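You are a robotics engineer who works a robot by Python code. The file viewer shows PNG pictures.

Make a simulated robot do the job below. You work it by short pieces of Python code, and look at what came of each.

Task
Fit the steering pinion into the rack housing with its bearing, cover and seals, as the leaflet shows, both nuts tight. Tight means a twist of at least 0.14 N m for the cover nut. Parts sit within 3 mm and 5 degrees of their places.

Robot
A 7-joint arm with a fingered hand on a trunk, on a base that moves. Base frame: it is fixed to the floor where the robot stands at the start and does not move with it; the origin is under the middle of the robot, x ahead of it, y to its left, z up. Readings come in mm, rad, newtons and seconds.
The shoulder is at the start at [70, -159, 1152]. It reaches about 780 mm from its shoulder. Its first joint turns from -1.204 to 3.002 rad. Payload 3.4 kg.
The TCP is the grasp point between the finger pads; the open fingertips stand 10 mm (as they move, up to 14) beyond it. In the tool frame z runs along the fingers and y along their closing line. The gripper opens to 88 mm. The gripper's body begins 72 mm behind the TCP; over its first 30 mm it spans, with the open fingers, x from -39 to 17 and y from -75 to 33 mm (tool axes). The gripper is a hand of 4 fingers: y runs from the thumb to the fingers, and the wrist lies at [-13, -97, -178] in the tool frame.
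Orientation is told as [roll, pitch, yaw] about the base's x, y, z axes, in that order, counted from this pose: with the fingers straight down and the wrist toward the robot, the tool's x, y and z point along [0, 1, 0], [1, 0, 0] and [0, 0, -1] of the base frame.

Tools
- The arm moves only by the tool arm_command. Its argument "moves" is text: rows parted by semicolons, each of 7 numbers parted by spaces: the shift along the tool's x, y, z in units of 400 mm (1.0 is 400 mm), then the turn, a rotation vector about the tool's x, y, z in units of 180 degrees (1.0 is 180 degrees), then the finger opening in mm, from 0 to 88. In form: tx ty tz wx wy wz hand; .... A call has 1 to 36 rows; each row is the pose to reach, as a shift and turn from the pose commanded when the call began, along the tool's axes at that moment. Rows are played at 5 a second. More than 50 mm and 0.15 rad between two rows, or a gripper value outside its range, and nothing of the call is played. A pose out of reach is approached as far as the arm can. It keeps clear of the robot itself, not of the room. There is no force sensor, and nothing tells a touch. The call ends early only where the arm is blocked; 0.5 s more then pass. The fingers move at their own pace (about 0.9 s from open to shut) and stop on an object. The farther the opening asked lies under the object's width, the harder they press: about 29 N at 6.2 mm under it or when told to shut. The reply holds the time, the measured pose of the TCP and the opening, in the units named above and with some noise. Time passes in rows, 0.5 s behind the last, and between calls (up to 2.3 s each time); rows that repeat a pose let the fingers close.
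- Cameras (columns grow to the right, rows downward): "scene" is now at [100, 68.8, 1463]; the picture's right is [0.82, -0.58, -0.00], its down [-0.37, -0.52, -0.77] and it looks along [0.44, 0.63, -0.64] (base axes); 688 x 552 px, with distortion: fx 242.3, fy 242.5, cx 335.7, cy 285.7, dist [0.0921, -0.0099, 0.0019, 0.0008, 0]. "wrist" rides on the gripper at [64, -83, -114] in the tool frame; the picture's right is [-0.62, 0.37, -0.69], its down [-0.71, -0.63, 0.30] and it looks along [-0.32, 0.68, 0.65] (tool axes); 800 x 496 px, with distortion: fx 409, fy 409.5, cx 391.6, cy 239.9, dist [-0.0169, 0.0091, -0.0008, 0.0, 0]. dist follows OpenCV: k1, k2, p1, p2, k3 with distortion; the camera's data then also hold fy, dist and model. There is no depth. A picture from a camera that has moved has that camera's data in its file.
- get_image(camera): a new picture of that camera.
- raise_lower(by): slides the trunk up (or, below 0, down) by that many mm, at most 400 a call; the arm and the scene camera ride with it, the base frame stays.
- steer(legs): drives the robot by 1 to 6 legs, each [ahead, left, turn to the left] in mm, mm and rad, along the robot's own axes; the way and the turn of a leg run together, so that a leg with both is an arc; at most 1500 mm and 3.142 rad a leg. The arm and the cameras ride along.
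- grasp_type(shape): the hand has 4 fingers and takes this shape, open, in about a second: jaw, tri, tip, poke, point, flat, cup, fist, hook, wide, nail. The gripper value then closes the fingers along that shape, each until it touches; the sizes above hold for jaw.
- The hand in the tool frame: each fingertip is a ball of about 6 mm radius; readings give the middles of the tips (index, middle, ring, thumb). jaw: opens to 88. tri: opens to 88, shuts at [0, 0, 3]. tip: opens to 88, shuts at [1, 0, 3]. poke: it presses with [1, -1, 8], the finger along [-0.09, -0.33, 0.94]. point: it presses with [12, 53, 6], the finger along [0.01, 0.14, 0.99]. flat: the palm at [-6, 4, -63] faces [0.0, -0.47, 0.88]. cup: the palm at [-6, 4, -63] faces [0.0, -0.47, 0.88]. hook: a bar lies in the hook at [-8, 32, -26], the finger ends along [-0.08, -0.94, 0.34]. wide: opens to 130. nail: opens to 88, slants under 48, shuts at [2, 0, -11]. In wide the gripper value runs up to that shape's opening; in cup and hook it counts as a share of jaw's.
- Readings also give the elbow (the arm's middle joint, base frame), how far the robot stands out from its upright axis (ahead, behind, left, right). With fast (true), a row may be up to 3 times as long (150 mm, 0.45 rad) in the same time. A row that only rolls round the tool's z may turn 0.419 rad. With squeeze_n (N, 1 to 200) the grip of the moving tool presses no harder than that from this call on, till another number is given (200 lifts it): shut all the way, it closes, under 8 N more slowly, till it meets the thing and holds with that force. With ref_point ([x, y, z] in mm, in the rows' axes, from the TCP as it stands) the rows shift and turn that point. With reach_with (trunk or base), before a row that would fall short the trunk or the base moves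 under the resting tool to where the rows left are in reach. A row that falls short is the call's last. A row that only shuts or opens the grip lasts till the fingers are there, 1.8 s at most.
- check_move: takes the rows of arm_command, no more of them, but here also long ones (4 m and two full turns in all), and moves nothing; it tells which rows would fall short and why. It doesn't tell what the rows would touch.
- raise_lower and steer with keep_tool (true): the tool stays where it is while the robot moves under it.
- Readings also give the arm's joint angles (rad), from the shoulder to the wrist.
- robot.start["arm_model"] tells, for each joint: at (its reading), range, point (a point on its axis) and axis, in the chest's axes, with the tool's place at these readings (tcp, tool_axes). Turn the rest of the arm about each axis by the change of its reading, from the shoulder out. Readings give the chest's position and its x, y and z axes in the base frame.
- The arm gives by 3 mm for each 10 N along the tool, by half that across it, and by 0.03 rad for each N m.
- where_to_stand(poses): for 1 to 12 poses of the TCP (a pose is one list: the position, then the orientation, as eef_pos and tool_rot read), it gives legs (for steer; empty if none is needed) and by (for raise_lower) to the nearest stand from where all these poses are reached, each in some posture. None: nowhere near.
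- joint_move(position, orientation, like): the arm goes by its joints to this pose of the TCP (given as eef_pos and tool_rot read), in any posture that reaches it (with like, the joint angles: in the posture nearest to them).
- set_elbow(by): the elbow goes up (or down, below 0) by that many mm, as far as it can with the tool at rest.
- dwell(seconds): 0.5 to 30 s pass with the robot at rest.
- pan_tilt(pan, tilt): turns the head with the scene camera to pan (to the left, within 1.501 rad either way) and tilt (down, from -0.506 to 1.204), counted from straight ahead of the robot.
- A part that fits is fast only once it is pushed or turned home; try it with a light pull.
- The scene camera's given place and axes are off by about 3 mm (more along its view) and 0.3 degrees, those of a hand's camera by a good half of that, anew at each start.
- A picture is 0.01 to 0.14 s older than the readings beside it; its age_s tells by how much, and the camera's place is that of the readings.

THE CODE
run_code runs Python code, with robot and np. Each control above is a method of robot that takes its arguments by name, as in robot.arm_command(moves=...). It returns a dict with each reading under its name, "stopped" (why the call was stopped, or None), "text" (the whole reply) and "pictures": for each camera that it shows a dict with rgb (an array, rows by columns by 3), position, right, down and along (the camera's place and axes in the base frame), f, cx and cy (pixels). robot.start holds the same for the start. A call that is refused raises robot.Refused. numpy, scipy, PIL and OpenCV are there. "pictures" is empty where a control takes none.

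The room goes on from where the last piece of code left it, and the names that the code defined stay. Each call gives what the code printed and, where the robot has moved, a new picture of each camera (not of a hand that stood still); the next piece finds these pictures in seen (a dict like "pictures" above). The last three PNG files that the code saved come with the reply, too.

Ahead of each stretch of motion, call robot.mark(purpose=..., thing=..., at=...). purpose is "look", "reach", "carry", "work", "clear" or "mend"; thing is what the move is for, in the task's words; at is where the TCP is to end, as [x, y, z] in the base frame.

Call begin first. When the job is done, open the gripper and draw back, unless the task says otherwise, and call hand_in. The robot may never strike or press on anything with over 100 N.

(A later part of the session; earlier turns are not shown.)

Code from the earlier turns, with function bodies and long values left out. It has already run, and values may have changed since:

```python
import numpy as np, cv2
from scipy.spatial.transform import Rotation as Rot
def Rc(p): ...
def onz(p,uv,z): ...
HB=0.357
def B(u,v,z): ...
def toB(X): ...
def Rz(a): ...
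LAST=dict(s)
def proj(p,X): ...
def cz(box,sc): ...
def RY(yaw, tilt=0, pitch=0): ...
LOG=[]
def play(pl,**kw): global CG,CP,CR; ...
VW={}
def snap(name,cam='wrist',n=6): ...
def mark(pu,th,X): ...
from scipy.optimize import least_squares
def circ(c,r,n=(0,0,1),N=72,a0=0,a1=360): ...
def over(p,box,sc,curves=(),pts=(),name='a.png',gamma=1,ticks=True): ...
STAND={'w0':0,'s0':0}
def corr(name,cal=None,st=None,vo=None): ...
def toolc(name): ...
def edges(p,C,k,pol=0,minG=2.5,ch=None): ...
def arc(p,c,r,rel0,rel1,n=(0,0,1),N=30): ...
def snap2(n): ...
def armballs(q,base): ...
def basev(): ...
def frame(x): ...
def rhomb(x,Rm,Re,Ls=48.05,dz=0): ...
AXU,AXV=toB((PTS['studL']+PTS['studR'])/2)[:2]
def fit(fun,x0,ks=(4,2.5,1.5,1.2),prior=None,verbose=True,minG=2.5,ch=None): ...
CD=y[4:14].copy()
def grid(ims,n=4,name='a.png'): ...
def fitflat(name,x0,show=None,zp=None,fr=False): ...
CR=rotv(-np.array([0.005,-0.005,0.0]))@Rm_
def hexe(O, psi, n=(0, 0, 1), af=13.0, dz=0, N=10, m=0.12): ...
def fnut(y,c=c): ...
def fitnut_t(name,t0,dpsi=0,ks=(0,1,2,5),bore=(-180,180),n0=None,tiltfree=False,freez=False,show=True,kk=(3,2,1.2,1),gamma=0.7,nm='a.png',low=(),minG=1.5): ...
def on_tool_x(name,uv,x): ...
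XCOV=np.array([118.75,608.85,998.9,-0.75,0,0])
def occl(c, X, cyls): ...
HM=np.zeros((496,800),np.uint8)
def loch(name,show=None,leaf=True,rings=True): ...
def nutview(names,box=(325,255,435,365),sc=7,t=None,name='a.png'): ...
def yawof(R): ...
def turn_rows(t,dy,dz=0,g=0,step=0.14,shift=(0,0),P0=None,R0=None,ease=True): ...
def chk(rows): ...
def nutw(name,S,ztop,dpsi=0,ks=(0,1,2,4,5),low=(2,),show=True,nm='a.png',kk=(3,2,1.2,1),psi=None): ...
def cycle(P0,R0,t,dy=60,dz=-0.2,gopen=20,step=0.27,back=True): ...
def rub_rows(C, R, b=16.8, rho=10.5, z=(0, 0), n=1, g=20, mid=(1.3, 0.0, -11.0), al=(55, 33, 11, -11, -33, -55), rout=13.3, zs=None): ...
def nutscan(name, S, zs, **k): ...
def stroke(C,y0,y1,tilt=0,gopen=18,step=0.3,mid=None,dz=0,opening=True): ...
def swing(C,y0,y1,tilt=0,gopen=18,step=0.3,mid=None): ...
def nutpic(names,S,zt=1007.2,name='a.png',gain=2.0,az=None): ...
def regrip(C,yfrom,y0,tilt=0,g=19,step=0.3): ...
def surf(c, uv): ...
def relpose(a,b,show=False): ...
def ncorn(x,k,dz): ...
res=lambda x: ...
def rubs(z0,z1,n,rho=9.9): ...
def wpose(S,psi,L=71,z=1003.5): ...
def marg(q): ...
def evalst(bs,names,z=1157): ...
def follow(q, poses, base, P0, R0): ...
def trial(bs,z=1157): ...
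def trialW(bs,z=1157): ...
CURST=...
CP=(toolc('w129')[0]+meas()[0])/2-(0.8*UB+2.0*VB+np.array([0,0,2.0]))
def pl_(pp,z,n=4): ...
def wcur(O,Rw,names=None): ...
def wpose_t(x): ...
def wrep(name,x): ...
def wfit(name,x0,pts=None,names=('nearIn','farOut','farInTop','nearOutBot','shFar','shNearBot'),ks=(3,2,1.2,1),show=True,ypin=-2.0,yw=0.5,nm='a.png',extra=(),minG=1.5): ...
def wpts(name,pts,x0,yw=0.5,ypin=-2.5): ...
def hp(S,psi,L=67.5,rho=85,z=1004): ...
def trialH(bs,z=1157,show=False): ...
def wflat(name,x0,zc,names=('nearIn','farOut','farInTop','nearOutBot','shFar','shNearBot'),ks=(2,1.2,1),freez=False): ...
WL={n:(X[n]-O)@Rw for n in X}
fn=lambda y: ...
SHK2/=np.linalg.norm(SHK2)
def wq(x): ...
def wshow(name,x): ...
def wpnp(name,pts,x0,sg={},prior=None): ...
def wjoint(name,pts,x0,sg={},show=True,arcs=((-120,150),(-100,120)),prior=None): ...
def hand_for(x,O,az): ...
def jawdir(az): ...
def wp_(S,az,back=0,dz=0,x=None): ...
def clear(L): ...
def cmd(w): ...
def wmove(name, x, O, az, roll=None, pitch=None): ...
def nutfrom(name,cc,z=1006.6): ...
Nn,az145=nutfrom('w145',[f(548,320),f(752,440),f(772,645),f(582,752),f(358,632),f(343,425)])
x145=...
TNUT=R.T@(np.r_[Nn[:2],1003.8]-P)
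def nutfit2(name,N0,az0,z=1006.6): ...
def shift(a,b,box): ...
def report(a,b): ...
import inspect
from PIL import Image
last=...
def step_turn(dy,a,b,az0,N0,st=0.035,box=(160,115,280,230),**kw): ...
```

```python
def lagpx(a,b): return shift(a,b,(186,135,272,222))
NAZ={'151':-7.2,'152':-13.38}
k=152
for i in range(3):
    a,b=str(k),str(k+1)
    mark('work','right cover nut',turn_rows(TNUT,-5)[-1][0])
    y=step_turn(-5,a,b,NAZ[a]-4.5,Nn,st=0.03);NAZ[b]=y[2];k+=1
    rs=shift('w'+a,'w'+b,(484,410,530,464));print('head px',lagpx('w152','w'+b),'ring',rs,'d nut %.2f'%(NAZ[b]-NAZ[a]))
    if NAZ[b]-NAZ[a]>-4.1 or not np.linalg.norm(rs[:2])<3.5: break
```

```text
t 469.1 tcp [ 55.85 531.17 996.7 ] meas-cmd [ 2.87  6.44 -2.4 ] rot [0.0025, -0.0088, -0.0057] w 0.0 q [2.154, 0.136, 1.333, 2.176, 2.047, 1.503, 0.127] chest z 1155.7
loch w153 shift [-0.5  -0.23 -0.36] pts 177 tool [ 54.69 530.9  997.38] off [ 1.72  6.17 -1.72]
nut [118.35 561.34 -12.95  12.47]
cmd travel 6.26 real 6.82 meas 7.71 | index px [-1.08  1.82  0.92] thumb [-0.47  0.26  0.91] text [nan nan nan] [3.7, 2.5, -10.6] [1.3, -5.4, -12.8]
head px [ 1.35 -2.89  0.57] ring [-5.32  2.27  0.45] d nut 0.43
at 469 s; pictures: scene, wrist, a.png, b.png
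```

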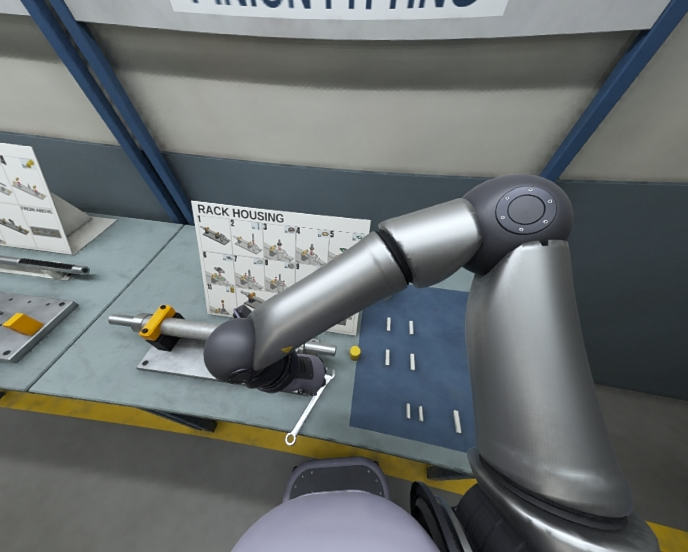

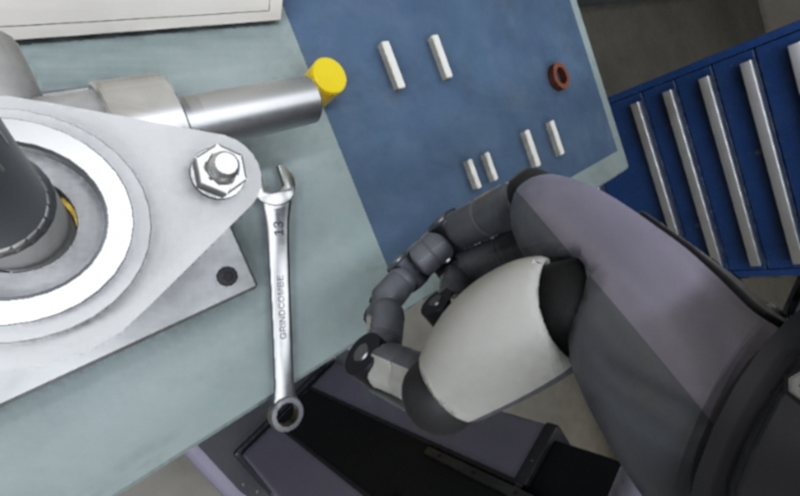

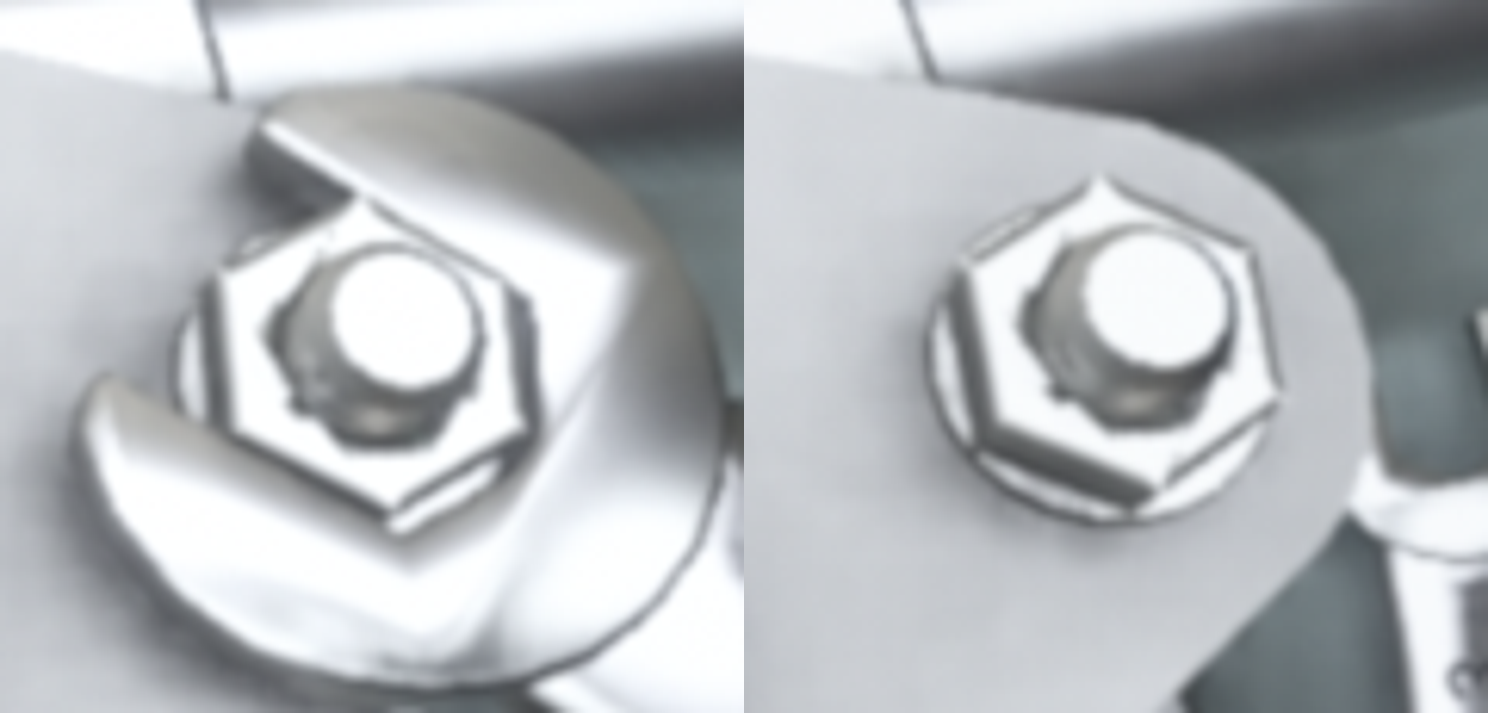

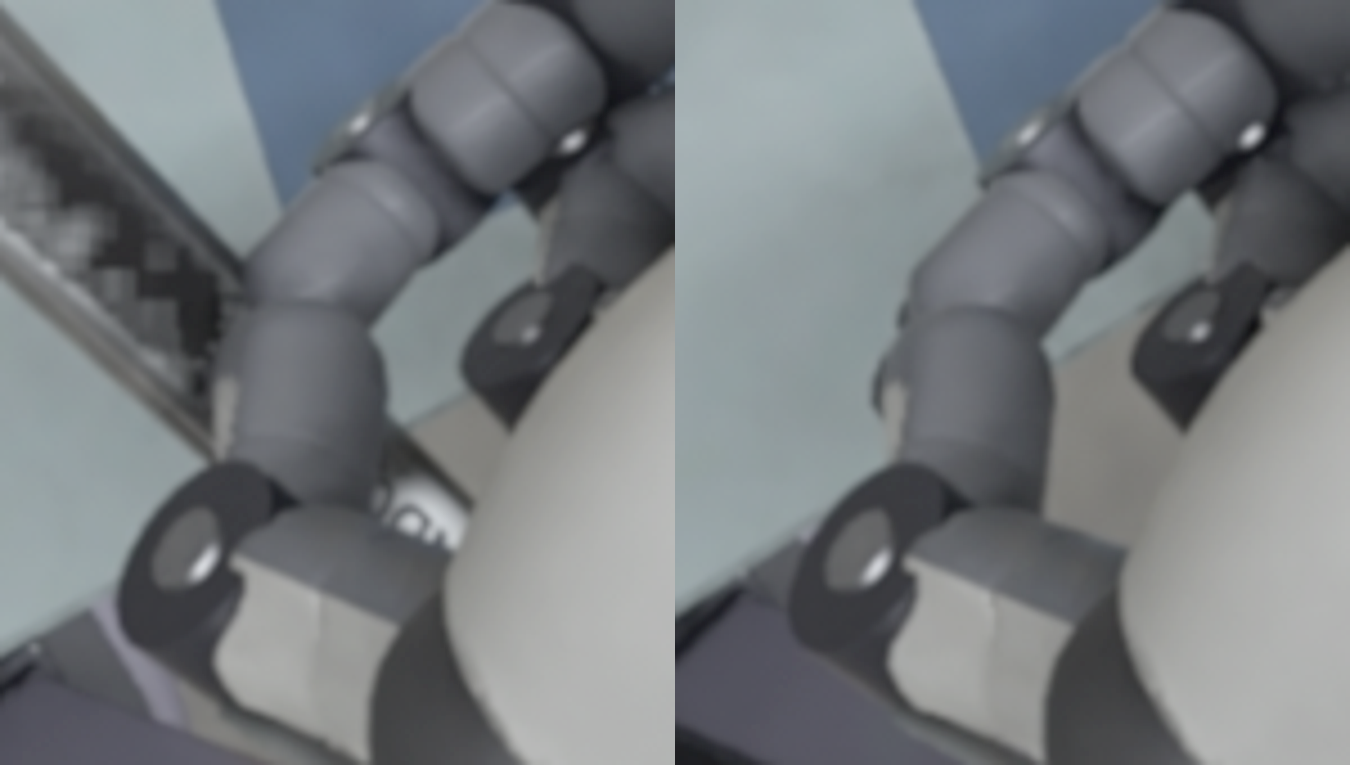

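```python
snap2('154')
print(shift('w153','w154',(262,390,310,436)),shift('w153','w154',(262,200,300,250)))
print([k for k in VW if k[0]=='w' and k[1:].isdigit() and int(k[1:])>=143])
grid([np.array(Image.fromarray(VW['w%d'%k]['rgb']).resize((640,397))) for k in (145,146,147,149,150,151,152,154)],2)
```

```text
[-0.    0.01  1.  ] [0.   0.02 1.  ]
['w143', 'w144', 'w145', 'w146', 'w147', 'w148', 'w149', 'w150', 'w151', 'w152', 'w153', 'w154']
at 469 s; pictures: a.png
```

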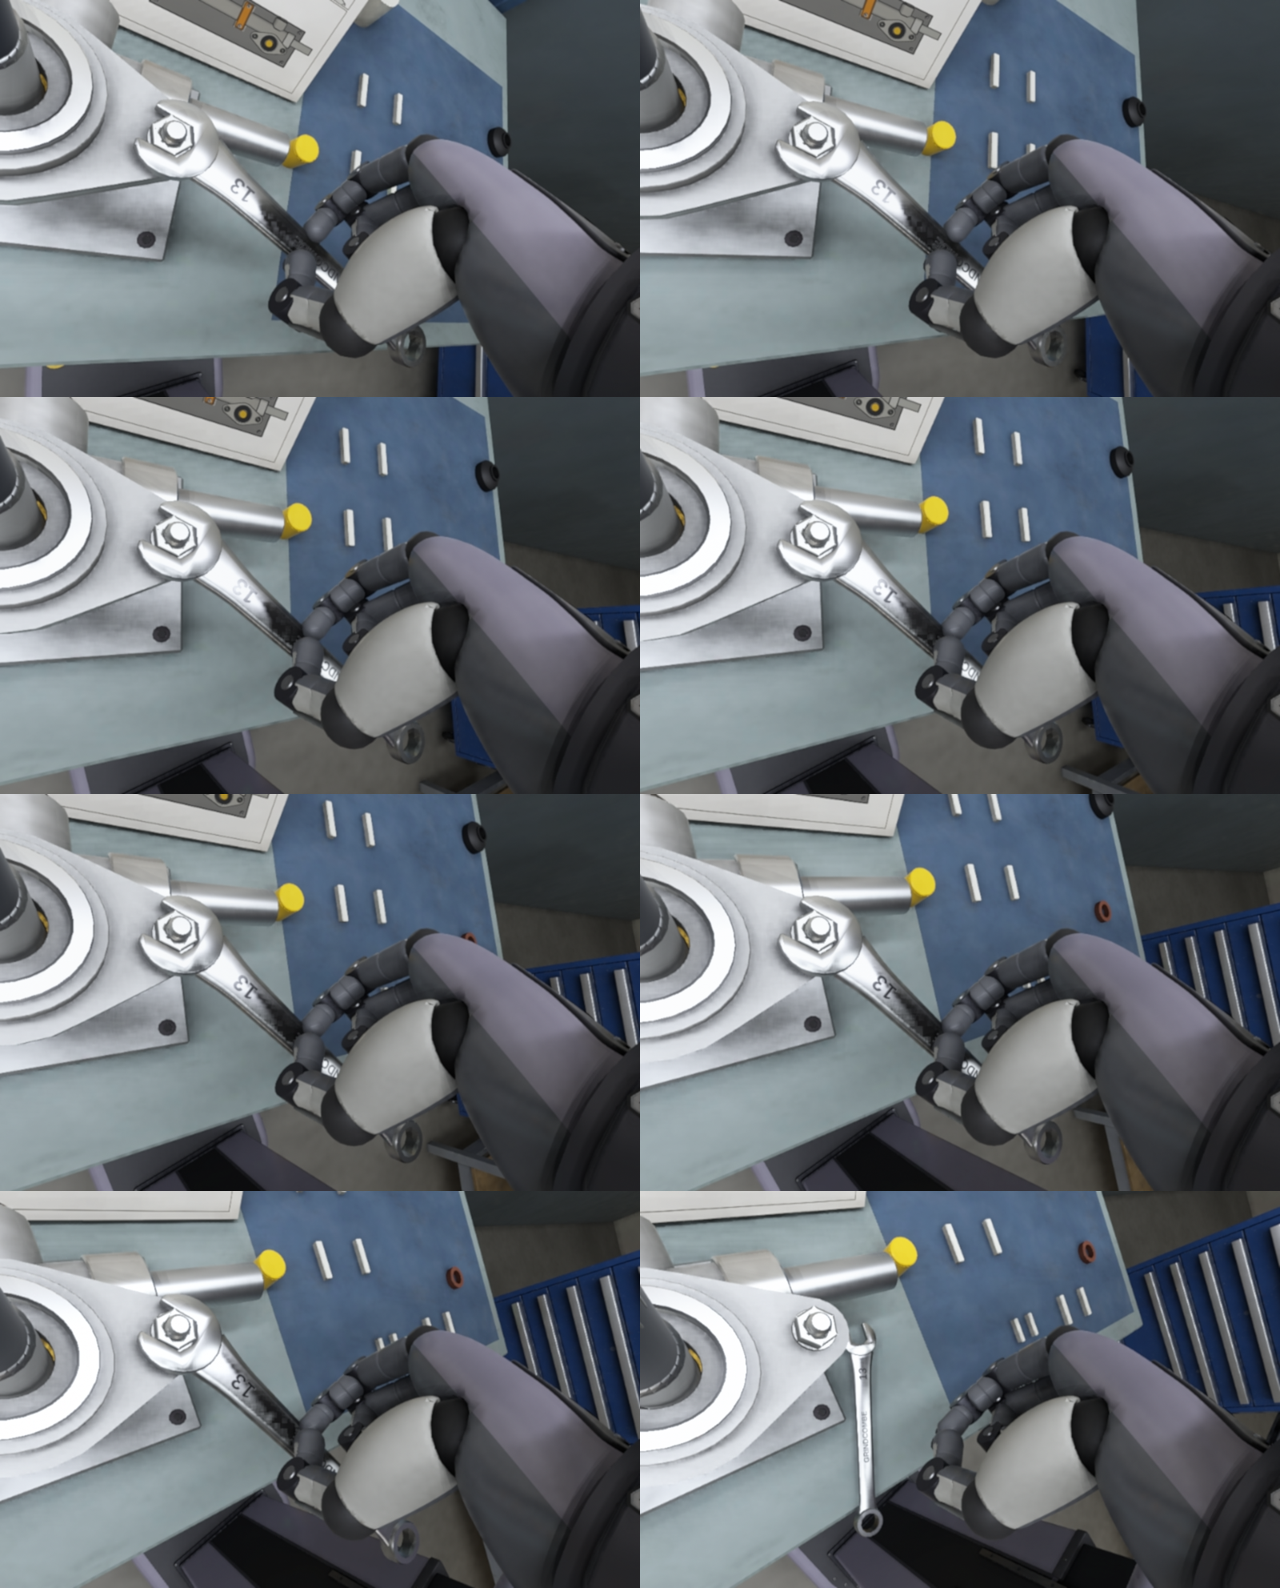

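```python
def bundle(names,mask_extra=None,verbose=True):
    G=[cv2.cvtColor(VW[n]['rgb'],cv2.COLOR_RGB2GRAY) for n in names]
    M=(HM==0).astype(np.uint8)*255;M=cv2.erode(M,np.ones((15,15),np.uint8))
    if mask_extra is not None: cv2.fillPoly(M,[np.array(mask_extra,np.int32)],0)
    return G,M
names=['w145','w146','w147','w149','w150','w151','w152','w153']
# edge-model pose (6 dof) from cover edges + stud top + far round things
def farpts(name):
    im=VW[name]['rgb'].astype(float);r,g,b=im[...,0],im[...,1],im[...,2];out={}
    c=corr(name)
    def cen(X,rad,wf):
        uv=proj(c,X)[0]
        if not(rad<uv[0]<800-rad and rad<uv[1]<496-rad): return None
        yy,xx=np.mgrid[:496,:800];m=(xx-uv[0])**2+(yy-uv[1])**2<rad**2
        if (HM[m]>0).mean()>0.02: return None
        w=wf(m)*m;return np.array([(w*xx).sum(),(w*yy).sum()])/w.sum()
    gr=im.mean(2)
    out['cap']=cen(B(178.7,434.2,880),34,lambda m:np.clip((np.minimum(r,g)-b-35)/30,0,1))
    Xb=onz(corr('w152'),(222,282),876)
    out['bolt']=cen(Xb,15,lambda m:np.clip((np.median(gr[m&(gr>np.percentile(gr[m],55))])*0.5+np.percentile(gr[m],10)*0.5-gr)/15+.5,0,1))
    for nm,uv in (('r1',(402,86)),('r2',(453,82))):
        out[nm]=cen(onz(corr('w152'),uv,865),30,lambda m:np.clip((r-105)/30,0,1))
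    return out
for n in names:
    c=corr(n);f=lambda y:[(c,circ(B(y[0],y[1],1012.4),y[2],N=50),0)]
    y=fit(f,[118.3,561.3,3.3],ks=(1.5,1,1),verbose=False,minG=1.5);uv=proj(c,B(y[0],y[1],1012.4))[0]
    VW[n]['stud']=uv;VW[n]['far']=farpts(n)
    print(n,'yaw %.1f'%yawof(VW[n]['CR']),'stud',uv.round(2),y.round(2),{k:(None if v is None else v.round(1).tolist()) for k,v in VW[n]['far'].items()})
```

```text
w145 yaw -32.9 stud [220.02 162.47] [118.28 561.26   3.02] {'cap': [377.5, 188.1], 'bolt': [182.6, 298.7], 'r1': None, 'r2': None}
w146 yaw -38.4 stud [221.42 164.56] [118.27 561.29   3.02] {'cap': [374.5, 171.2], 'bolt': [191.8, 297.4], 'r1': None, 'r2': None}
w147 yaw -44.4 stud [223.91 167.82] [118.23 561.26   3.01] {'cap': [370.2, 152.7], 'bolt': [201.6, 295.7], 'r1': [437.3, 162.5], 'r2': None}
w149 yaw -46.9 stud [224.08 167.18] [118.28 561.22   3.02] {'cap': [366.4, 144.1], 'bolt': [202.9, 294.5], 'r1': [433.1, 151.9], 'r2': None}
w150 yaw -50.9 stud [226.2  164.59] [118.29 561.22   3.02] {'cap': [361.4, 131.5], 'bolt': [208.7, 291.4], 'r1': [427.6, 135.3], 'r2': [475.9, 139.5]}
w151 yaw -56.9 stud [224.71 164.66] [118.32 561.15   3.03] {'cap': [350.7, 111.9], 'bolt': [215.6, 287.0], 'r1': [416.6, 110.0], 'r2': [465.2, 109.4]}
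w152 yaw -62.9 stud [224.47 166.34] [118.22 561.15   3.03] {'cap': [338.3, 93.3], 'bolt': [221.7, 281.9], 'r1': [403.8, 85.3], 'r2': [452.6, 80.3]}
w153 yaw -67.9 stud [225.94 163.11] [118.28 561.19   3.03] {'cap': [327.5, 76.8], 'bolt': [226.7, 275.8], 'r1': [392.2, 63.8], 'r2': [440.9, 55.5]}
at 469 s; pictures: none, as the robot has not moved
```

```python
def covedges(c):
    cy=[(AXU,AXV,11,1000,1100),(AXU,AXV,25.5,999,1008.6),(AXU,AXV,21.5,1008,1014.0),(118.5,560.6,18,999.5,1013)]
    O,ex,ey,n=frame(XCOV);o=rhomb(XCOV,CD[0],CD[1]);cs=[o[k] for k in ('near','nearR','farR','far')]
    cs+=[arc(c,O+n*CD[4],CD[3],-80,80,N=50),arc(c,O+n*CD[6],CD[7],-180,180,N=90)]
    out=[]
    for k in cs:
        uv=proj(c,k);m=(uv[:,0]>4)&(uv[:,0]<795)&(uv[:,1]>4)&(uv[:,1]<491)&~occl(c,k,cy)
        idx=np.flatnonzero(m)
        for s_ in np.split(idx,np.flatnonzero(np.diff(idx)>1)+1):
            if len(s_)>=4:
                e,n_,ok=edges(c,k[s_],1.5,0,2.5,None);out.append((k[s_][ok],e[ok],n_[ok]))
    return [np.concatenate([o_[i] for o_ in out]) for i in range(3)]
CS={n:corr(n) for n in names};ED={n:covedges(CS[n]) for n in names}
def campert(c,d):
    R=Rc(c)@Rot.from_rotvec(d[3:]).as_matrix();q=dict(c);q.update(position=c['position']+d[:3],right=R[:,0],down=R[:,1],along=R[:,2]);return q
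FK=['cap','bolt','r1','r2'];X0=np.array([B(178.7,434.2,880),onz(CS['w152'],(221.7,281.9),876),onz(CS['w152'],(403.8,85.3),865),onz(CS['w152'],(452.6,80.3),865)])
def rr(y):
    X=X0+y[:12].reshape(4,3);r=[y[:12]/3];S=B(118.28,561.2,1012.4)
    for i,n in enumerate(names):
        d=y[12+6*i:18+6*i];c=campert(CS[n],d)
        r+=[(proj(c,S)[0]-VW[n]['stud'])/0.1,d[3:]/0.004,d[:3]/1.5]
        for j,k in enumerate(FK):
            if VW[n]['far'][k] is not None: r.append((proj(c,X[j])[0]-VW[n]['far'][k])/0.2)
        K,e,n_=ED[n];r.append(((proj(c,K)-e)*n_).sum(1)/0.7)
    return np.concatenate(r)
o=least_squares(rr,np.zeros(12+6*len(names)),loss='soft_l1',x_scale=np.r_[np.ones(12),np.tile([1,1,1,.003,.003,.003],len(names))])
for i,n in enumerate(names):
    d=o.x[12+6*i:18+6*i];P,R=toolc(n);Rcam=Rc(CS[n]);dQ=Rcam@Rot.from_rotvec(d[3:]).as_matrix()@Rcam.T
    P2=CS[n]['position']+d[:3]+dQ@(P-CS[n]['position']);R2=dQ@R;e=P2-VW[n]['CP'];rad=P2-Nn;rad[2]=0;rad/=np.linalg.norm(rad);tg=np.cross(rad,[0,0,1])
    print(n,'yaw %.1f'%yawof(VW[n]['CR']),'off',(toB(P2)-toB(VW[n]['CP'])).round(2),'tangential %.2f radial %.2f'%(e@tg,e@rad),'rot',(Rz(-HB)@Rot.from_matrix(R2@VW[n]['CR'].T).as_rotvec()).round(4),'meas off',(toB(np.array(VW[n]['rd']['eef_pos']))-toB(VW[n]['CP'])).round(1))
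```

```text
w145 yaw -32.9 off [ 0.6   4.76 -0.79] tangential 1.79 radial -4.45 rot [-0.01 -0.01 -0.01] meas off [ 1.2  4.4 -1.3]
w146 yaw -38.4 off [ 1.03  5.37 -0.5 ] tangential 2.19 radial -5.01 rot [-0.01 -0.01 -0.01] meas off [ 1.4  4.6 -0.7]
w147 yaw -44.4 off [ 2.16  5.93 -1.02] tangential 2.18 radial -5.93 rot [-0.   -0.01 -0.01] meas off [ 3.   5.8 -0.8]
w149 yaw -46.9 off [ 2.36  5.57 -1.93] tangential 2.01 radial -5.70 rot [-0.01 -0.01 -0.01] meas off [ 2.   5.6 -2.6]
w150 yaw -50.9 off [ 1.8   6.09 -1.93] tangential 3.24 radial -5.46 rot [-0.01 -0.01 -0.  ] meas off [ 2.3  6.7 -2.2]
w151 yaw -56.9 off [ 1.83  5.83 -2.1 ] tangential 3.56 radial -4.97 rot [-0.   -0.01 -0.01] meas off [ 2.1  7.  -2.7]
w152 yaw -62.9 off [ 2.28  5.67 -1.47] tangential 3.68 radial -4.88 rot [-0.   -0.01 -0.01] meas off [ 1.8  4.2 -1.5]
w153 yaw -67.9 off [ 1.72  6.14 -1.6 ] tangential 4.81 radial -4.19 rot [-0.   -0.01 -0.  ] meas off [ 2.9  6.4 -2.4]
at 469 s; pictures: none, as the robot has not moved
```

```python
for k in range(131,143):
    n='w%d'%k
    if n in VW: print(n,VW[n]['rd']['shape'],VW[n]['rd']['gripper_width'],VW[n]['rd']['fingertips'],toB(VW[n]['CP']).round(0))
grid([over(corr('w%d'%k),(170,110,570,470),1.25,name=None,gamma=0.8) for k in (132,135,136,137,138,139,140,141,142)],3)
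over(corr('w154'),(220,150,440,450),4,name='b.png',gamma=0.8)
```

```text
w131 nail 8.3 [[2.8, 9.4, -10.4], [-6.4, -3.2, -44.8], [-21.0, -5.8, -50.3], [2.0, -13.1, -11.6]] [483. 171. 853.]
w132 nail 7.0 [[3.3, 7.5, -11.1], [-6.9, -1.9, -49.3], [-21.2, -4.3, -55.8], [2.0, -13.1, -11.6]] [483. 171. 883.]
w133 nail 23.0 [[2.0, 17.0, -11.2], [-7.5, -3.6, -40.3], [-21.5, -6.4, -45.7], [2.8, -17.8, -11.3]] [483. 175. 852.]
w134 nail 4.5 [[2.6, 6.8, -10.6], [-6.5, -2.2, -49.7], [-21.0, -4.9, -54.1], [1.7, -13.5, -9.3]] [483. 175. 870.]
w135 nail 3.9 [[2.8, 7.9, -10.2], [-6.5, -2.2, -49.7], [-21.2, -3.8, -55.1], [2.1, -13.2, -11.4]] [284. 318. 880.]
w136 tri 79.9 [[6.2, 47.5, 2.7], [-7.7, 45.0, 3.8], [-21.2, -5.2, -47.4], [1.0, -49.4, 2.0]] [284. 318. 883.]
w137 tri 25.0 [[7.2, 17.3, 3.3], [-7.8, 17.8, 2.9], [-21.2, -5.2, -47.4], [0.9, -19.2, 1.6]] [281. 320. 869.]
w138 tri 2.6 [[6.8, 3.5, 2.3], [-8.0, 4.2, 1.8], [-20.7, -3.5, -54.8], [-0.2, -1.7, 0.0]] [281. 320. 891.]
w139 tri 7.7 [[8.3, 7.8, 3.4], [-7.9, 8.6, 2.8], [-20.9, -5.4, -51.3], [0.4, -7.1, 2.9]] [278. 320. 875.]
w140 nail 78.9 [[0.3, 47.1, 3.2], [-7.9, -3.5, -35.0], [-22.1, -6.4, -47.2], [0.2, -49.8, 1.1]] [278. 320. 884.]
w141 nail 23.9 [[2.7, 16.9, -10.9], [-8.2, -3.0, -40.2], [-22.1, -6.4, -47.2], [0.4, -19.7, -11.8]] [284. 319. 860.]
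w142 nail 8.1 [[2.5, 8.1, -10.8], [-6.6, -1.4, -49.6], [-20.7, -3.8, -55.1], [2.3, -11.5, -12.3]] [284. 318. 884.]
at 469 s; pictures: a.png, b.png
```

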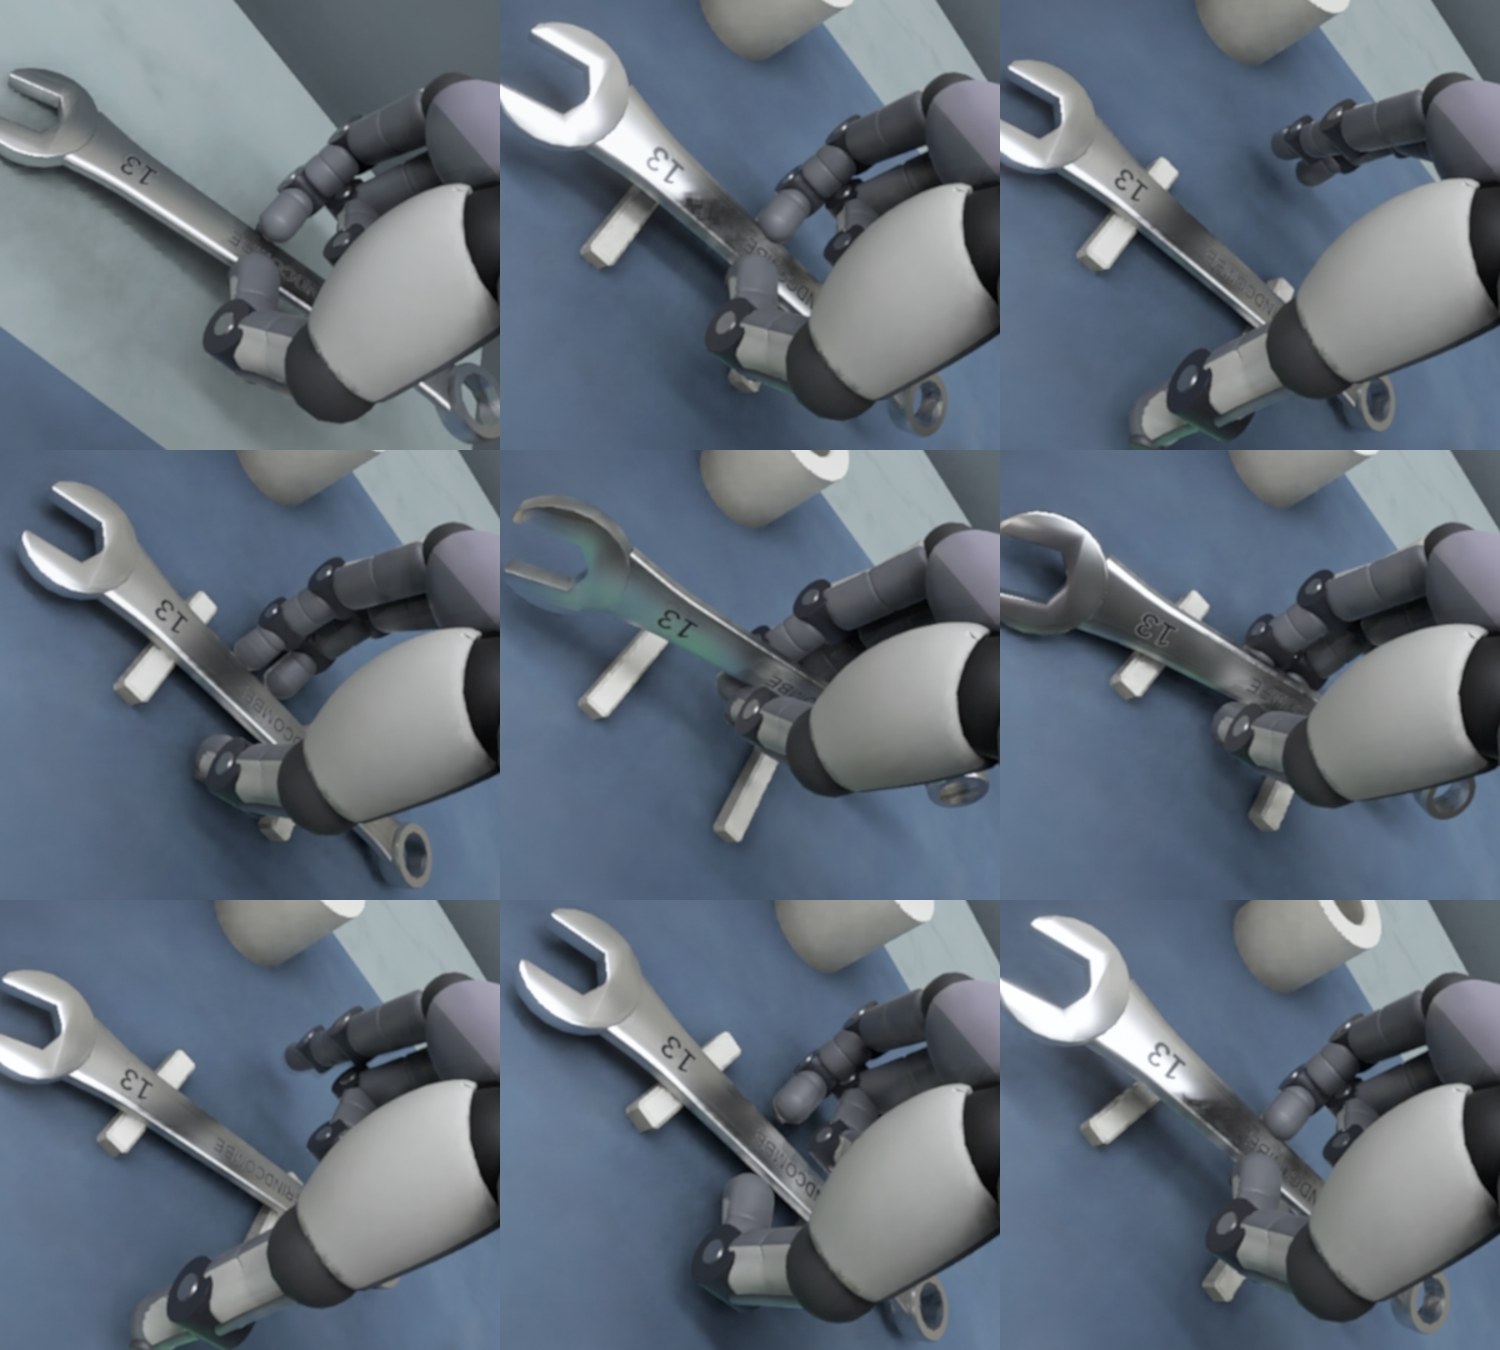

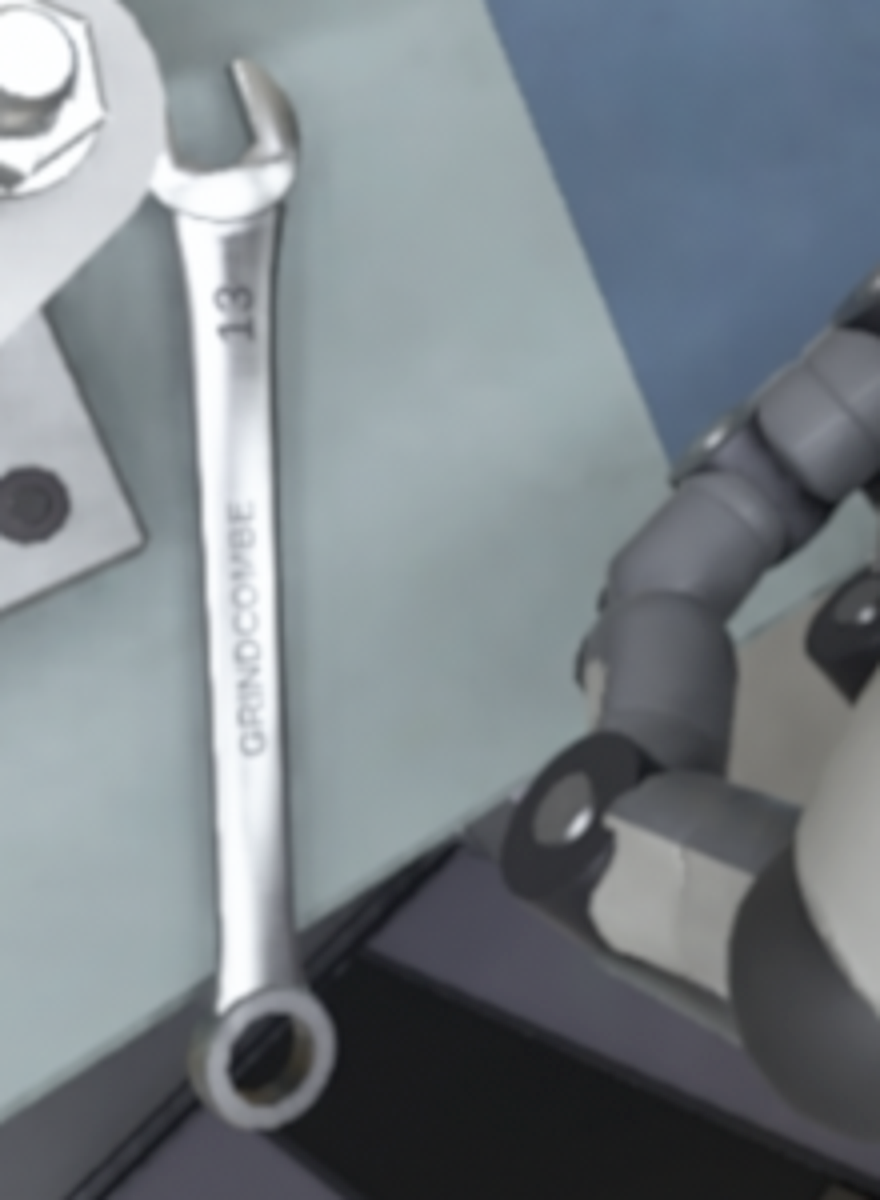

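```python
loch('w154',leaf=False);c=corr('w154');z_=cz((220,150,440,450),4)
for nm,uv,zz in [('ft',(236,63),866.5),('fi',(252,152),866.5),('ni',(175,168),866.5),('three',(234,297),865.8),('one',(237,330),865.8),('E',(241,510),865.8),('G',(254,745),865.8),('ring top',(272,1057),869),('ringjunction',(257,990),866),('edge1',(20,1107),861),('edge2',(200,1000),861),('edge3',(320,922),861),('edge4',(500,798),861),('plate corner',(143,540),876),('plate e1',(47,312),876),('plate e2',(5,605),876)]:
    print(nm,toB(onz(c,z_(*uv),zz)).round(1))
for uv in [(20,530),(190,452),(620,165),(400,296)]: print(uv,toB(onz(c,uv,861)).round(1))
print([(j['range']) for j in robot.start['arm_model']['joints']] if 'joints' in robot.start['arm_model'] else robot.start['arm_model'])
```

```text
loch w154 shift [-0.5  -0.22 -0.37] pts 177 tool [ 54.7  530.89 997.39] off [ 1.73  6.16 -1.72]
ft [135.7 482.6 866.5]
fi [120.8 486.2 866.5]
ni [122.4 499.7 866.5]
three [ 99.4 499.  865.8]
one [ 94.2 500.8 865.8]
E [ 66.8 512.5 865.8]
G [ 31.3 526.3 865.8]
ring top [-13.4 544.8 869. ]
ringjunction [ -3.9 541.9 866. ]
edge1 [ -0.6 578.6 861. ]
edge2 [ -1.9 549.4 861. ]
edge3 [ -1.9 527.2 861. ]
edge4 [ -0.8 489.2 861. ]
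plate corner [ 70.2 531.6 876. ]
plate e1 [107.4 530.6 876. ]
plate e2 [ 70.2 553.3 876. ]
(20, 530) [ 11.3 672.3 861. ]
(190, 452) [ -2.3 599.9 861. ]
(620, 165) [  5.  22. 861.]
(400, 296) [ 11.3 428.6 861. ]
{'at': [2.51275, 0.16109, 1.27322, 1.61408, 1.8607, 1.32017, -1.76749], 'range': [[-1.15192, 2.96706], [-0.40143, 2.56563], [-2.56563, 2.56563], [0.03491, 2.51327], [-2.86234, 2.86234], [-2.00713, 2.00713], [-3.00197, 3.00197]], 'point': [[69.5, -91.6, 0.3], [69.5, -158.3, 0.4], [118.2, -171.7, 67.4], [241.1, -176.1, 222.4], [286.3, -90.7, 237.3], [346.3, 98.1, 220.8], [379.5, 98.1, 176.9]], 'axis': [[0.0, -1.0, 0.0004], [0.809, -0.0003, -0.5878], [0.5802, -0.16, 0.7986], [-0.7458, 0.2897, 0.5999], [0.3019, 0.9497, -0.0833], [-0.7822, 0.1968, -0.5911], [0.6028, -0.0004, -0.7979]], 'slides': [False, False, False, False, False, False, False], 'tcp': [443.4, 110.7, 43.1], 'tool_axes': [[0.0013, 1.0, 0.0005], [1.0, -0.0013, 0.0012], [0.0012, 0.0005, -1.0]]}
at 469 s; pictures: none, as the robot has not moved
```

```python
def HP(head,azs,lever=110,pitch=90):
    R=RY(azs-90,0,pitch);d=Rz(HB+np.radians(azs))[:,0];return np.array(head)-lever*d,R
W0=B(125.6,490.5,865);d0=Rz(HB+np.radians(-22.7))[:,0]
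NL=B(119.1,657,1004);NR=B(118.35,561.3,1004)
seq=[(B(-30,500,930),RY(-100,0,65)),HP(W0,-22.7,153),HP(W0,-22.7,201),HP(W0,-22.7,158),HP(W0+[0,0,140],-22.7,180),HP(NL,-15.5,135),HP(NL,-15.5),HP(NL,-55),HP(NL,-55,135),HP(NR,-10,165),HP(NR,32,135),HP(NR,32),HP(NR,0),HP(NR,0,135)]
q0=np.array(LAST['joint angles']);b0=basev();print(b0)
for bs in [(-300,414,0.22),(-350,414,0.22),(-400,414,0.22),(-330,330,0.4),(-330,480,0.1),(-380,540,0),(-300,300,0.6),(-280,250,0.7),(-263,543,0),(-300,450,0.3)]:
    base=np.array([bs[0],bs[1],b0[2],bs[2]]);Q=Rz(bs[2]-b0[3]);Pb=base[:3]+Q@(toB(CP)-b0[:3])
    q,out=follow(q0,seq,base,B(*Pb),Q@CR);print(bs,' '.join(out))
```

```text
[-198.2   416.63 1155.7     0.22]
(-300, 414, 0.22) X55 X49 0.04(j4) 0.05(j4) X93 X53 0.04(j7) 0.00(j2) 0.00(j2) X52 X43 0.30(j4) X3 X25
(-350, 414, 0.22) X9 X5 0.11(j4) 0.13(j4) X55 X18 0.31(j7) 0.02(j2) 0.02(j2) X12 0.00(j7) 0.51(j4) 0.00(j7) 0.00(j7)
(-400, 414, 0.22) 0.12(j4) 0.14(j4) 0.20(j4) 0.24(j4) X9 0.08(j4) 0.47(j4) 0.37(j2) 0.29(j2) 0.11(j4) 0.17(j4) 0.63(j1) 0.34(j4) 0.25(j4)
(-330, 330, 0.4) 0.00(j4) 0.02(j4) 0.21(j4) 0.21(j4) X21 0.06(j4) 0.47(j4) 0.19(j2) 0.11(j2) 0.04(j4) 0.04(j4) 0.41(j4) 0.15(j4) 0.08(j4)
(-330, 480, 0.1) X35 X31 0.01(j4) 0.04(j4) X93 X62 0.12(j7) 0.01(j2) 0.01(j2) X48 X27 0.47(j4) 0.08(j4) X2
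(-380, 540, 0) 0.05(j4) 0.10(j4) 0.11(j4) 0.16(j4) X37 X18 0.24(j4) 0.27(j4) 0.32(j2) 0.00(j4) 0.11(j4) 0.78(j4) 0.32(j4) 0.22(j4)
(-300, 300, 0.6) X29 X22 0.17(j4) 0.16(j4) X35 0.01(j4) 0.17(j2) 0.02(j2) 0.02(j2) X7 X16 0.22(j4) 0.02(j4) X12
(-280, 250, 0.7) X4 0.01(j4) 0.26(j4) 0.24(j4) 0.01(j4) 0.13(j4) 0.52(j4) 0.24(j2) 0.15(j2) 0.08(j4) 0.01(j4) 0.20(j4) 0.06(j4) 0.02(j4)
(-263, 543, 0) X96 X87 X31 X25 X160 X143 X37 X24 0.00(j2) X117 X132 X22 X68 X77
(-300, 450, 0.3) X90 X83 X13 X11 X144 X106 0.03(j7) 0.00(j2) 0.00(j2) X96 X96 X37 X60 X57
at 469 s; pictures: none, as the robot has not moved
```

```python
seq=[HP(W0-30*np.array(Rz(HB+np.radians(67.3))[:,0]),-22.7,165),HP(W0,-22.7,153),HP(W0,-22.7,201),HP(W0,-22.7,158),HP(W0+[0,0,140],-22.7,170),HP(NL,-15.5,135),HP(NL,-15.5),HP(NL,-60),HP(NL,-60,135),HP(NR,-10,165),HP(NR,32,135),HP(NR,32),HP(NR,-10),HP(NR,-10,135)]
for bs in [(-430,414,0.22),(-460,414,0.22),(-430,350,0.22),(-460,350,0.22),(-430,300,0.35),(-400,300,0.35),(-480,450,0.0),(-450,400,0.0)]:
    base=np.array([bs[0],bs[1],b0[2],bs[2]]);Q=Rz(bs[2]-b0[3]);Pb=base[:3]+Q@(toB(CP)-b0[:3])
    q,out=follow(q0,seq,base,B(*Pb),Q@CR);print(bs,' '.join(out),q.round(2))
snap('s155','scene');STAND['s155']=CURST
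print([ (k,toB([*VW[k]['rd']['robot x, y, heading'][:2],0])[:2].round(0).tolist(),round(VW[k]['rd']['robot x, y, heading'][2]-HB,2)) for k in VW if k[0]=='s' and 'rd' in VW[k]][::6])
p=robot.start['pictures']['scene'];Image.fromarray(p['rgb']).resize((1376,1104),Image.LANCZOS).save('a.png')
```

```text
(-430, 414, 0.22) 0.07(j4) 0.32(j4) 0.28(j4) 0.31(j4) 0.09(j4) 0.19(j4) 0.57(j4) 0.31(j2) 0.23(j2) 0.21(j4) 0.27(j4) 0.62(j2) 0.38(j4) 0.30(j4) [ 2.38  0.35  0.47  2.21  2.06 -0.3  -0.04]
(-460, 414, 0.22) 0.12(j4) 0.41(j4) 0.36(j4) 0.40(j4) 0.19(j4) 0.29(j4) 0.67(j4) 0.32(j2) 0.24(j2) 0.31(j4) 0.39(j4) 0.62(j2) 0.50(j4) 0.41(j4) [2.04 0.7  0.84 2.1  1.34 0.13 0.39]
(-430, 350, 0.22) 0.16(j4) 0.43(j4) 0.42(j4) 0.45(j4) 0.23(j4) 0.35(j4) 0.61(j2) 0.06(j2) X8 0.17(j2) 0.40(j4) 0.48(j5) 0.52(j4) 0.44(j4) [1.82 0.57 1.12 2.07 0.97 0.36 0.78]
(-460, 350, 0.22) 0.20(j4) 0.52(j4) 0.49(j4) 0.53(j4) 0.32(j4) 0.44(j4) 0.59(j2) 0.05(j2) X19 0.02(j2) 0.03(j7) 0.70(j6) 0.00(j7) 0.00(j7) [ 0.67  0.34  2.4   1.96 -2.19 -1.23  3.  ]
(-430, 300, 0.35) 0.17(j4) 0.47(j4) 0.47(j4) 0.50(j4) 0.28(j4) 0.41(j4) 0.60(j2) 0.02(j2) X54 0.00(j3) 0.00(j3) 0.00(j3) 0.00(j3) 0.00(j3) [ 0.49  0.16  2.56  2.03  0.69  1.4  -0.15]
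(-400, 300, 0.35) 0.14(j4) 0.40(j4) 0.42(j4) 0.43(j4) 0.21(j4) 0.33(j4) 0.59(j2) 0.02(j2) X55 0.00(j3) 0.00(j3) 0.00(j3) 0.00(j3) 0.00(j3) [ 0.4   0.09  2.56  2.12  0.59  1.47 -0.15]
(-480, 450, 0.0) 0.21(j4) 0.57(j4) 0.49(j4) 0.55(j4) 0.36(j4) 0.45(j4) 0.64(j2) 0.14(j2) 0.07(j2) 0.20(j2) 0.58(j4) 0.56(j2) 0.60(j2) 0.60(j4) [ 2.15  0.35  0.71  1.91  0.72 -0.2   1.12]
(-450, 400, 0.0) 0.22(j4) 0.54(j4) 0.49(j4) 0.53(j4) 0.33(j4) 0.44(j4) 0.48(j2) X8 X91 0.00(j3) 0.00(j3) 0.00(j3) 0.00(j3) 0.00(j3) [ 0.48 -0.    2.56  1.95  0.84  1.52 -0.44]
[('s1', [-262.0, 540.0], 0.0), ('s8', [-262.0, 540.0], 0.0), ('s18', [-180.0, 411.0], 0.12), ('s24', [-180.0, 411.0], 0.12), ('s30', [-180.0, 411.0], 0.12), ('s36', [-180.0, 411.0], 0.12), ('s42', [-294.0, 456.0], 0.06), ('s48', [-294.0, 456.0], 0.06), ('s54', [-294.0, 456.0], 0.06), ('s60', [-294.0, 456.0], 0.06), ('s66', [-294.0, 456.0], 0.06), ('s72', [-177.0, 427.0], 0.14), ('s78', [-263.0, 544.0], 0.01), ('s84', [-263.0, 544.0], 0.01), ('s90', [-263.0, 544.0], 0.01), ('s96', [-263.0, 544.0], 0.01), ('s102', [-263.0, 544.0], 0.01), ('s108', [-263.0, 544.0], 0.01), ('s114', [-263.0, 544.0], 0.01), ('s120', [-263.0, 544.0], 0.01), ('s126', [-263.0, 544.0], 0.01), ('s132', [-196.0, 414.0], 0.22), ('s138', [-196.0, 414.0], 0.22), ('s144', [-196.0, 414.0], 0.22), ('s150', [-196.0, 414.0], 0.22)]
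at 469 s; pictures: a.png
```

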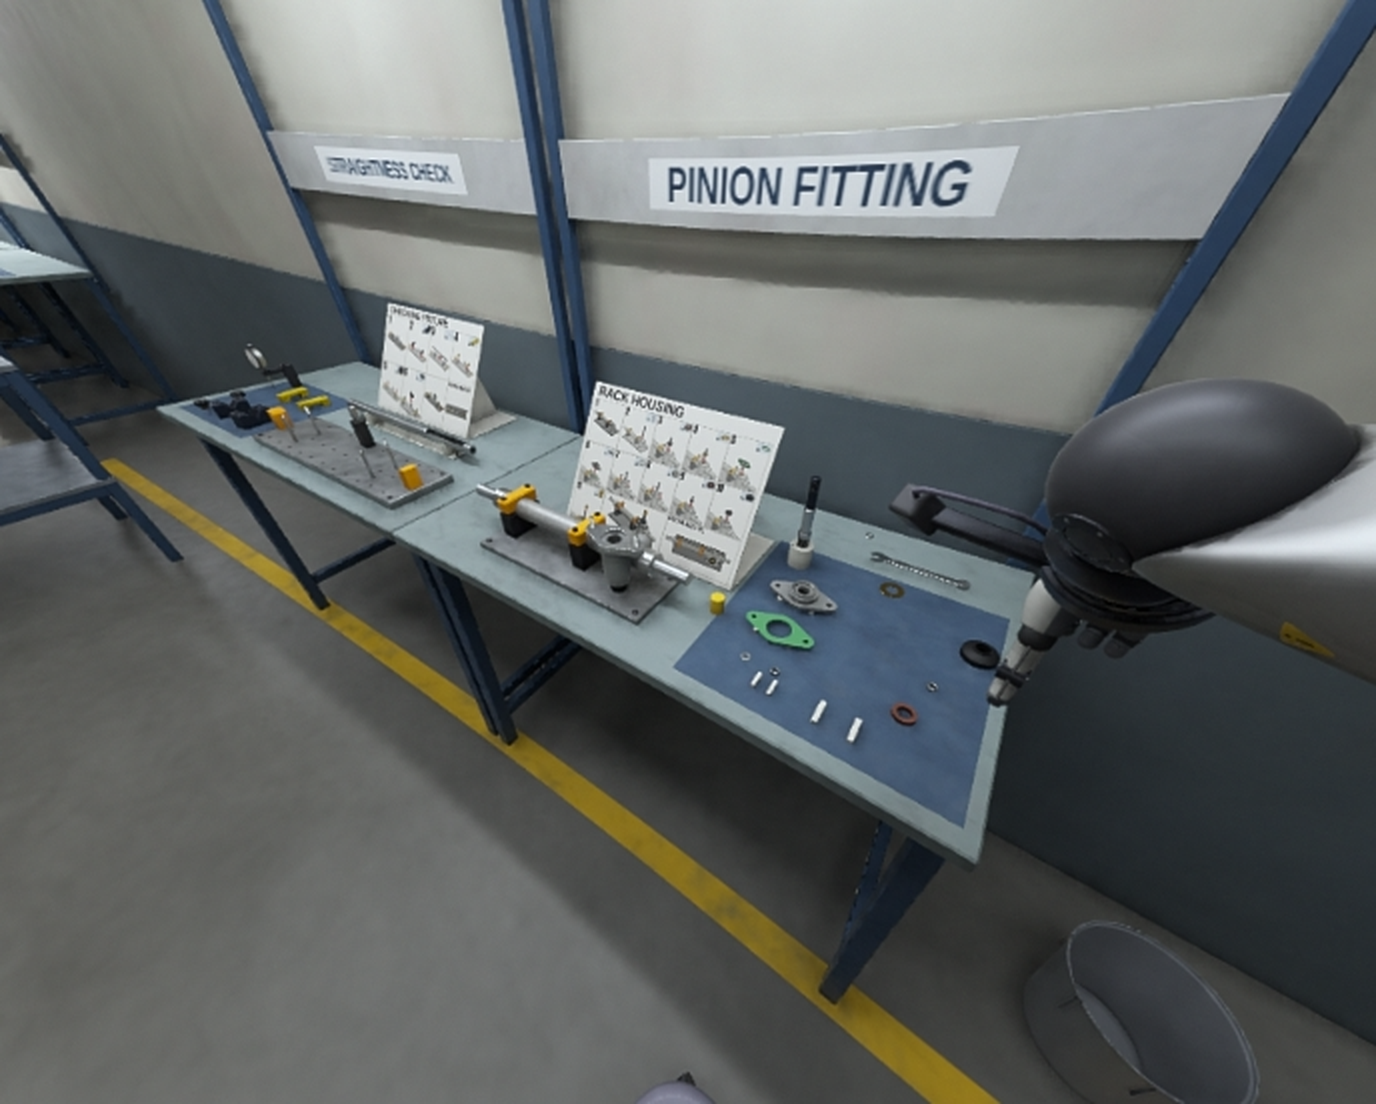

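```python
bs=(-460,425,0.22);base=np.array([bs[0],bs[1],b0[2],bs[2]]);Pb=base[:3]+(toB(CP)-b0[:3]);q=q0.copy();P0,R0=B(*Pb),CR
for P,R in seq:
    q,out=follow(q,[(P,R)],base,P0,R0);P0,R0=P,R;L,x,Rx=armballs(q,base);print(toB(P).round(0),out,q.round(2),'elbow',L[len(L)//2-2][0].round(0),'armz',round(min(X[2]-r for X,r in L)))
p=dict(robot.start['pictures']['scene']);print(toB([0,0,0]))
fp=[circ(B(-460,425,0),360,N=120)]
try: over(p,(0,0,688,552),1.6,fp)
except Exception as e: print(e)
```

```text
[-38. 526. 865.] ['0.10(j4)'] [1.23 1.   1.21 2.17 0.21 0.39 1.  ] elbow [-153.  105. 1089.] armz 910
[-16. 550. 865.] ['0.40(j4)'] [1.28 0.9  1.21 2.07 0.28 0.38 1.  ] elbow [-134.  129. 1090.] armz 910
[-60. 568. 865.] ['0.34(j4)'] [1.16 0.86 1.28 2.17 0.16 0.54 1.06] elbow [-137.  135. 1068.] armz 910
[-20. 551. 865.] ['0.38(j4)'] [1.26 0.9  1.23 2.08 0.27 0.4  1.  ] elbow [-135.  129. 1087.] armz 910
[ -31.  556. 1005.] ['0.17(j4)'] [1.77 0.96 1.15 2.34 0.79 0.53 0.87] elbow [-136.  115. 1181.] armz 1050
[ -11.  693. 1004.] ['0.26(j4)'] [1.75 0.45 1.2  1.91 0.96 0.43 0.84] elbow [ -82.  247. 1194.] armz 1049
[  13.  686. 1004.] ['0.64(j4)'] [1.81 0.45 1.13 1.84 1.09 0.34 0.73] elbow [ -84.  247. 1206.] armz 1049
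[  64.  752. 1004.] ['0.36(j2)'] [ 1.57 -0.04  1.4   1.42  0.66  1.13  1.46] elbow [ -95.  385. 1151.] armz 1049
[  52.  774. 1004.] ['0.28(j2)'] [ 1.56 -0.12  1.4   1.35  0.66  1.15  1.46] elbow [-104.  406. 1148.] armz 1049
[ -44.  590. 1004.] ['0.29(j4)'] [1.97 0.79 0.94 2.22 1.06 0.25 0.62] elbow [-120.  152. 1223.] armz 1049
[   4.  490. 1004.] ['0.37(j4)'] [ 2.24  0.26  0.09  1.54  0.62 -1.23  0.76] elbow [-118.  269. 1302.] armz 1049
[  25.  503. 1004.] ['0.63(j2)'] [ 2.17  0.22  0.12  1.41  0.63 -1.27  0.81] elbow [-109.  281. 1287.] armz 1049
[  10.  580. 1004.] ['0.48(j4)'] [ 2.31  0.44  0.46  2.03  1.37 -0.25  0.55] elbow [-131.  227. 1311.] armz 1049
[ -15.  585. 1004.] ['0.39(j4)'] [ 2.25  0.56  0.59  2.12  1.72 -0.1   0.14] elbow [-127.  200. 1292.] armz 1049
[-501.02  121.23    0.  ]
at 469 s; pictures: a.png
```

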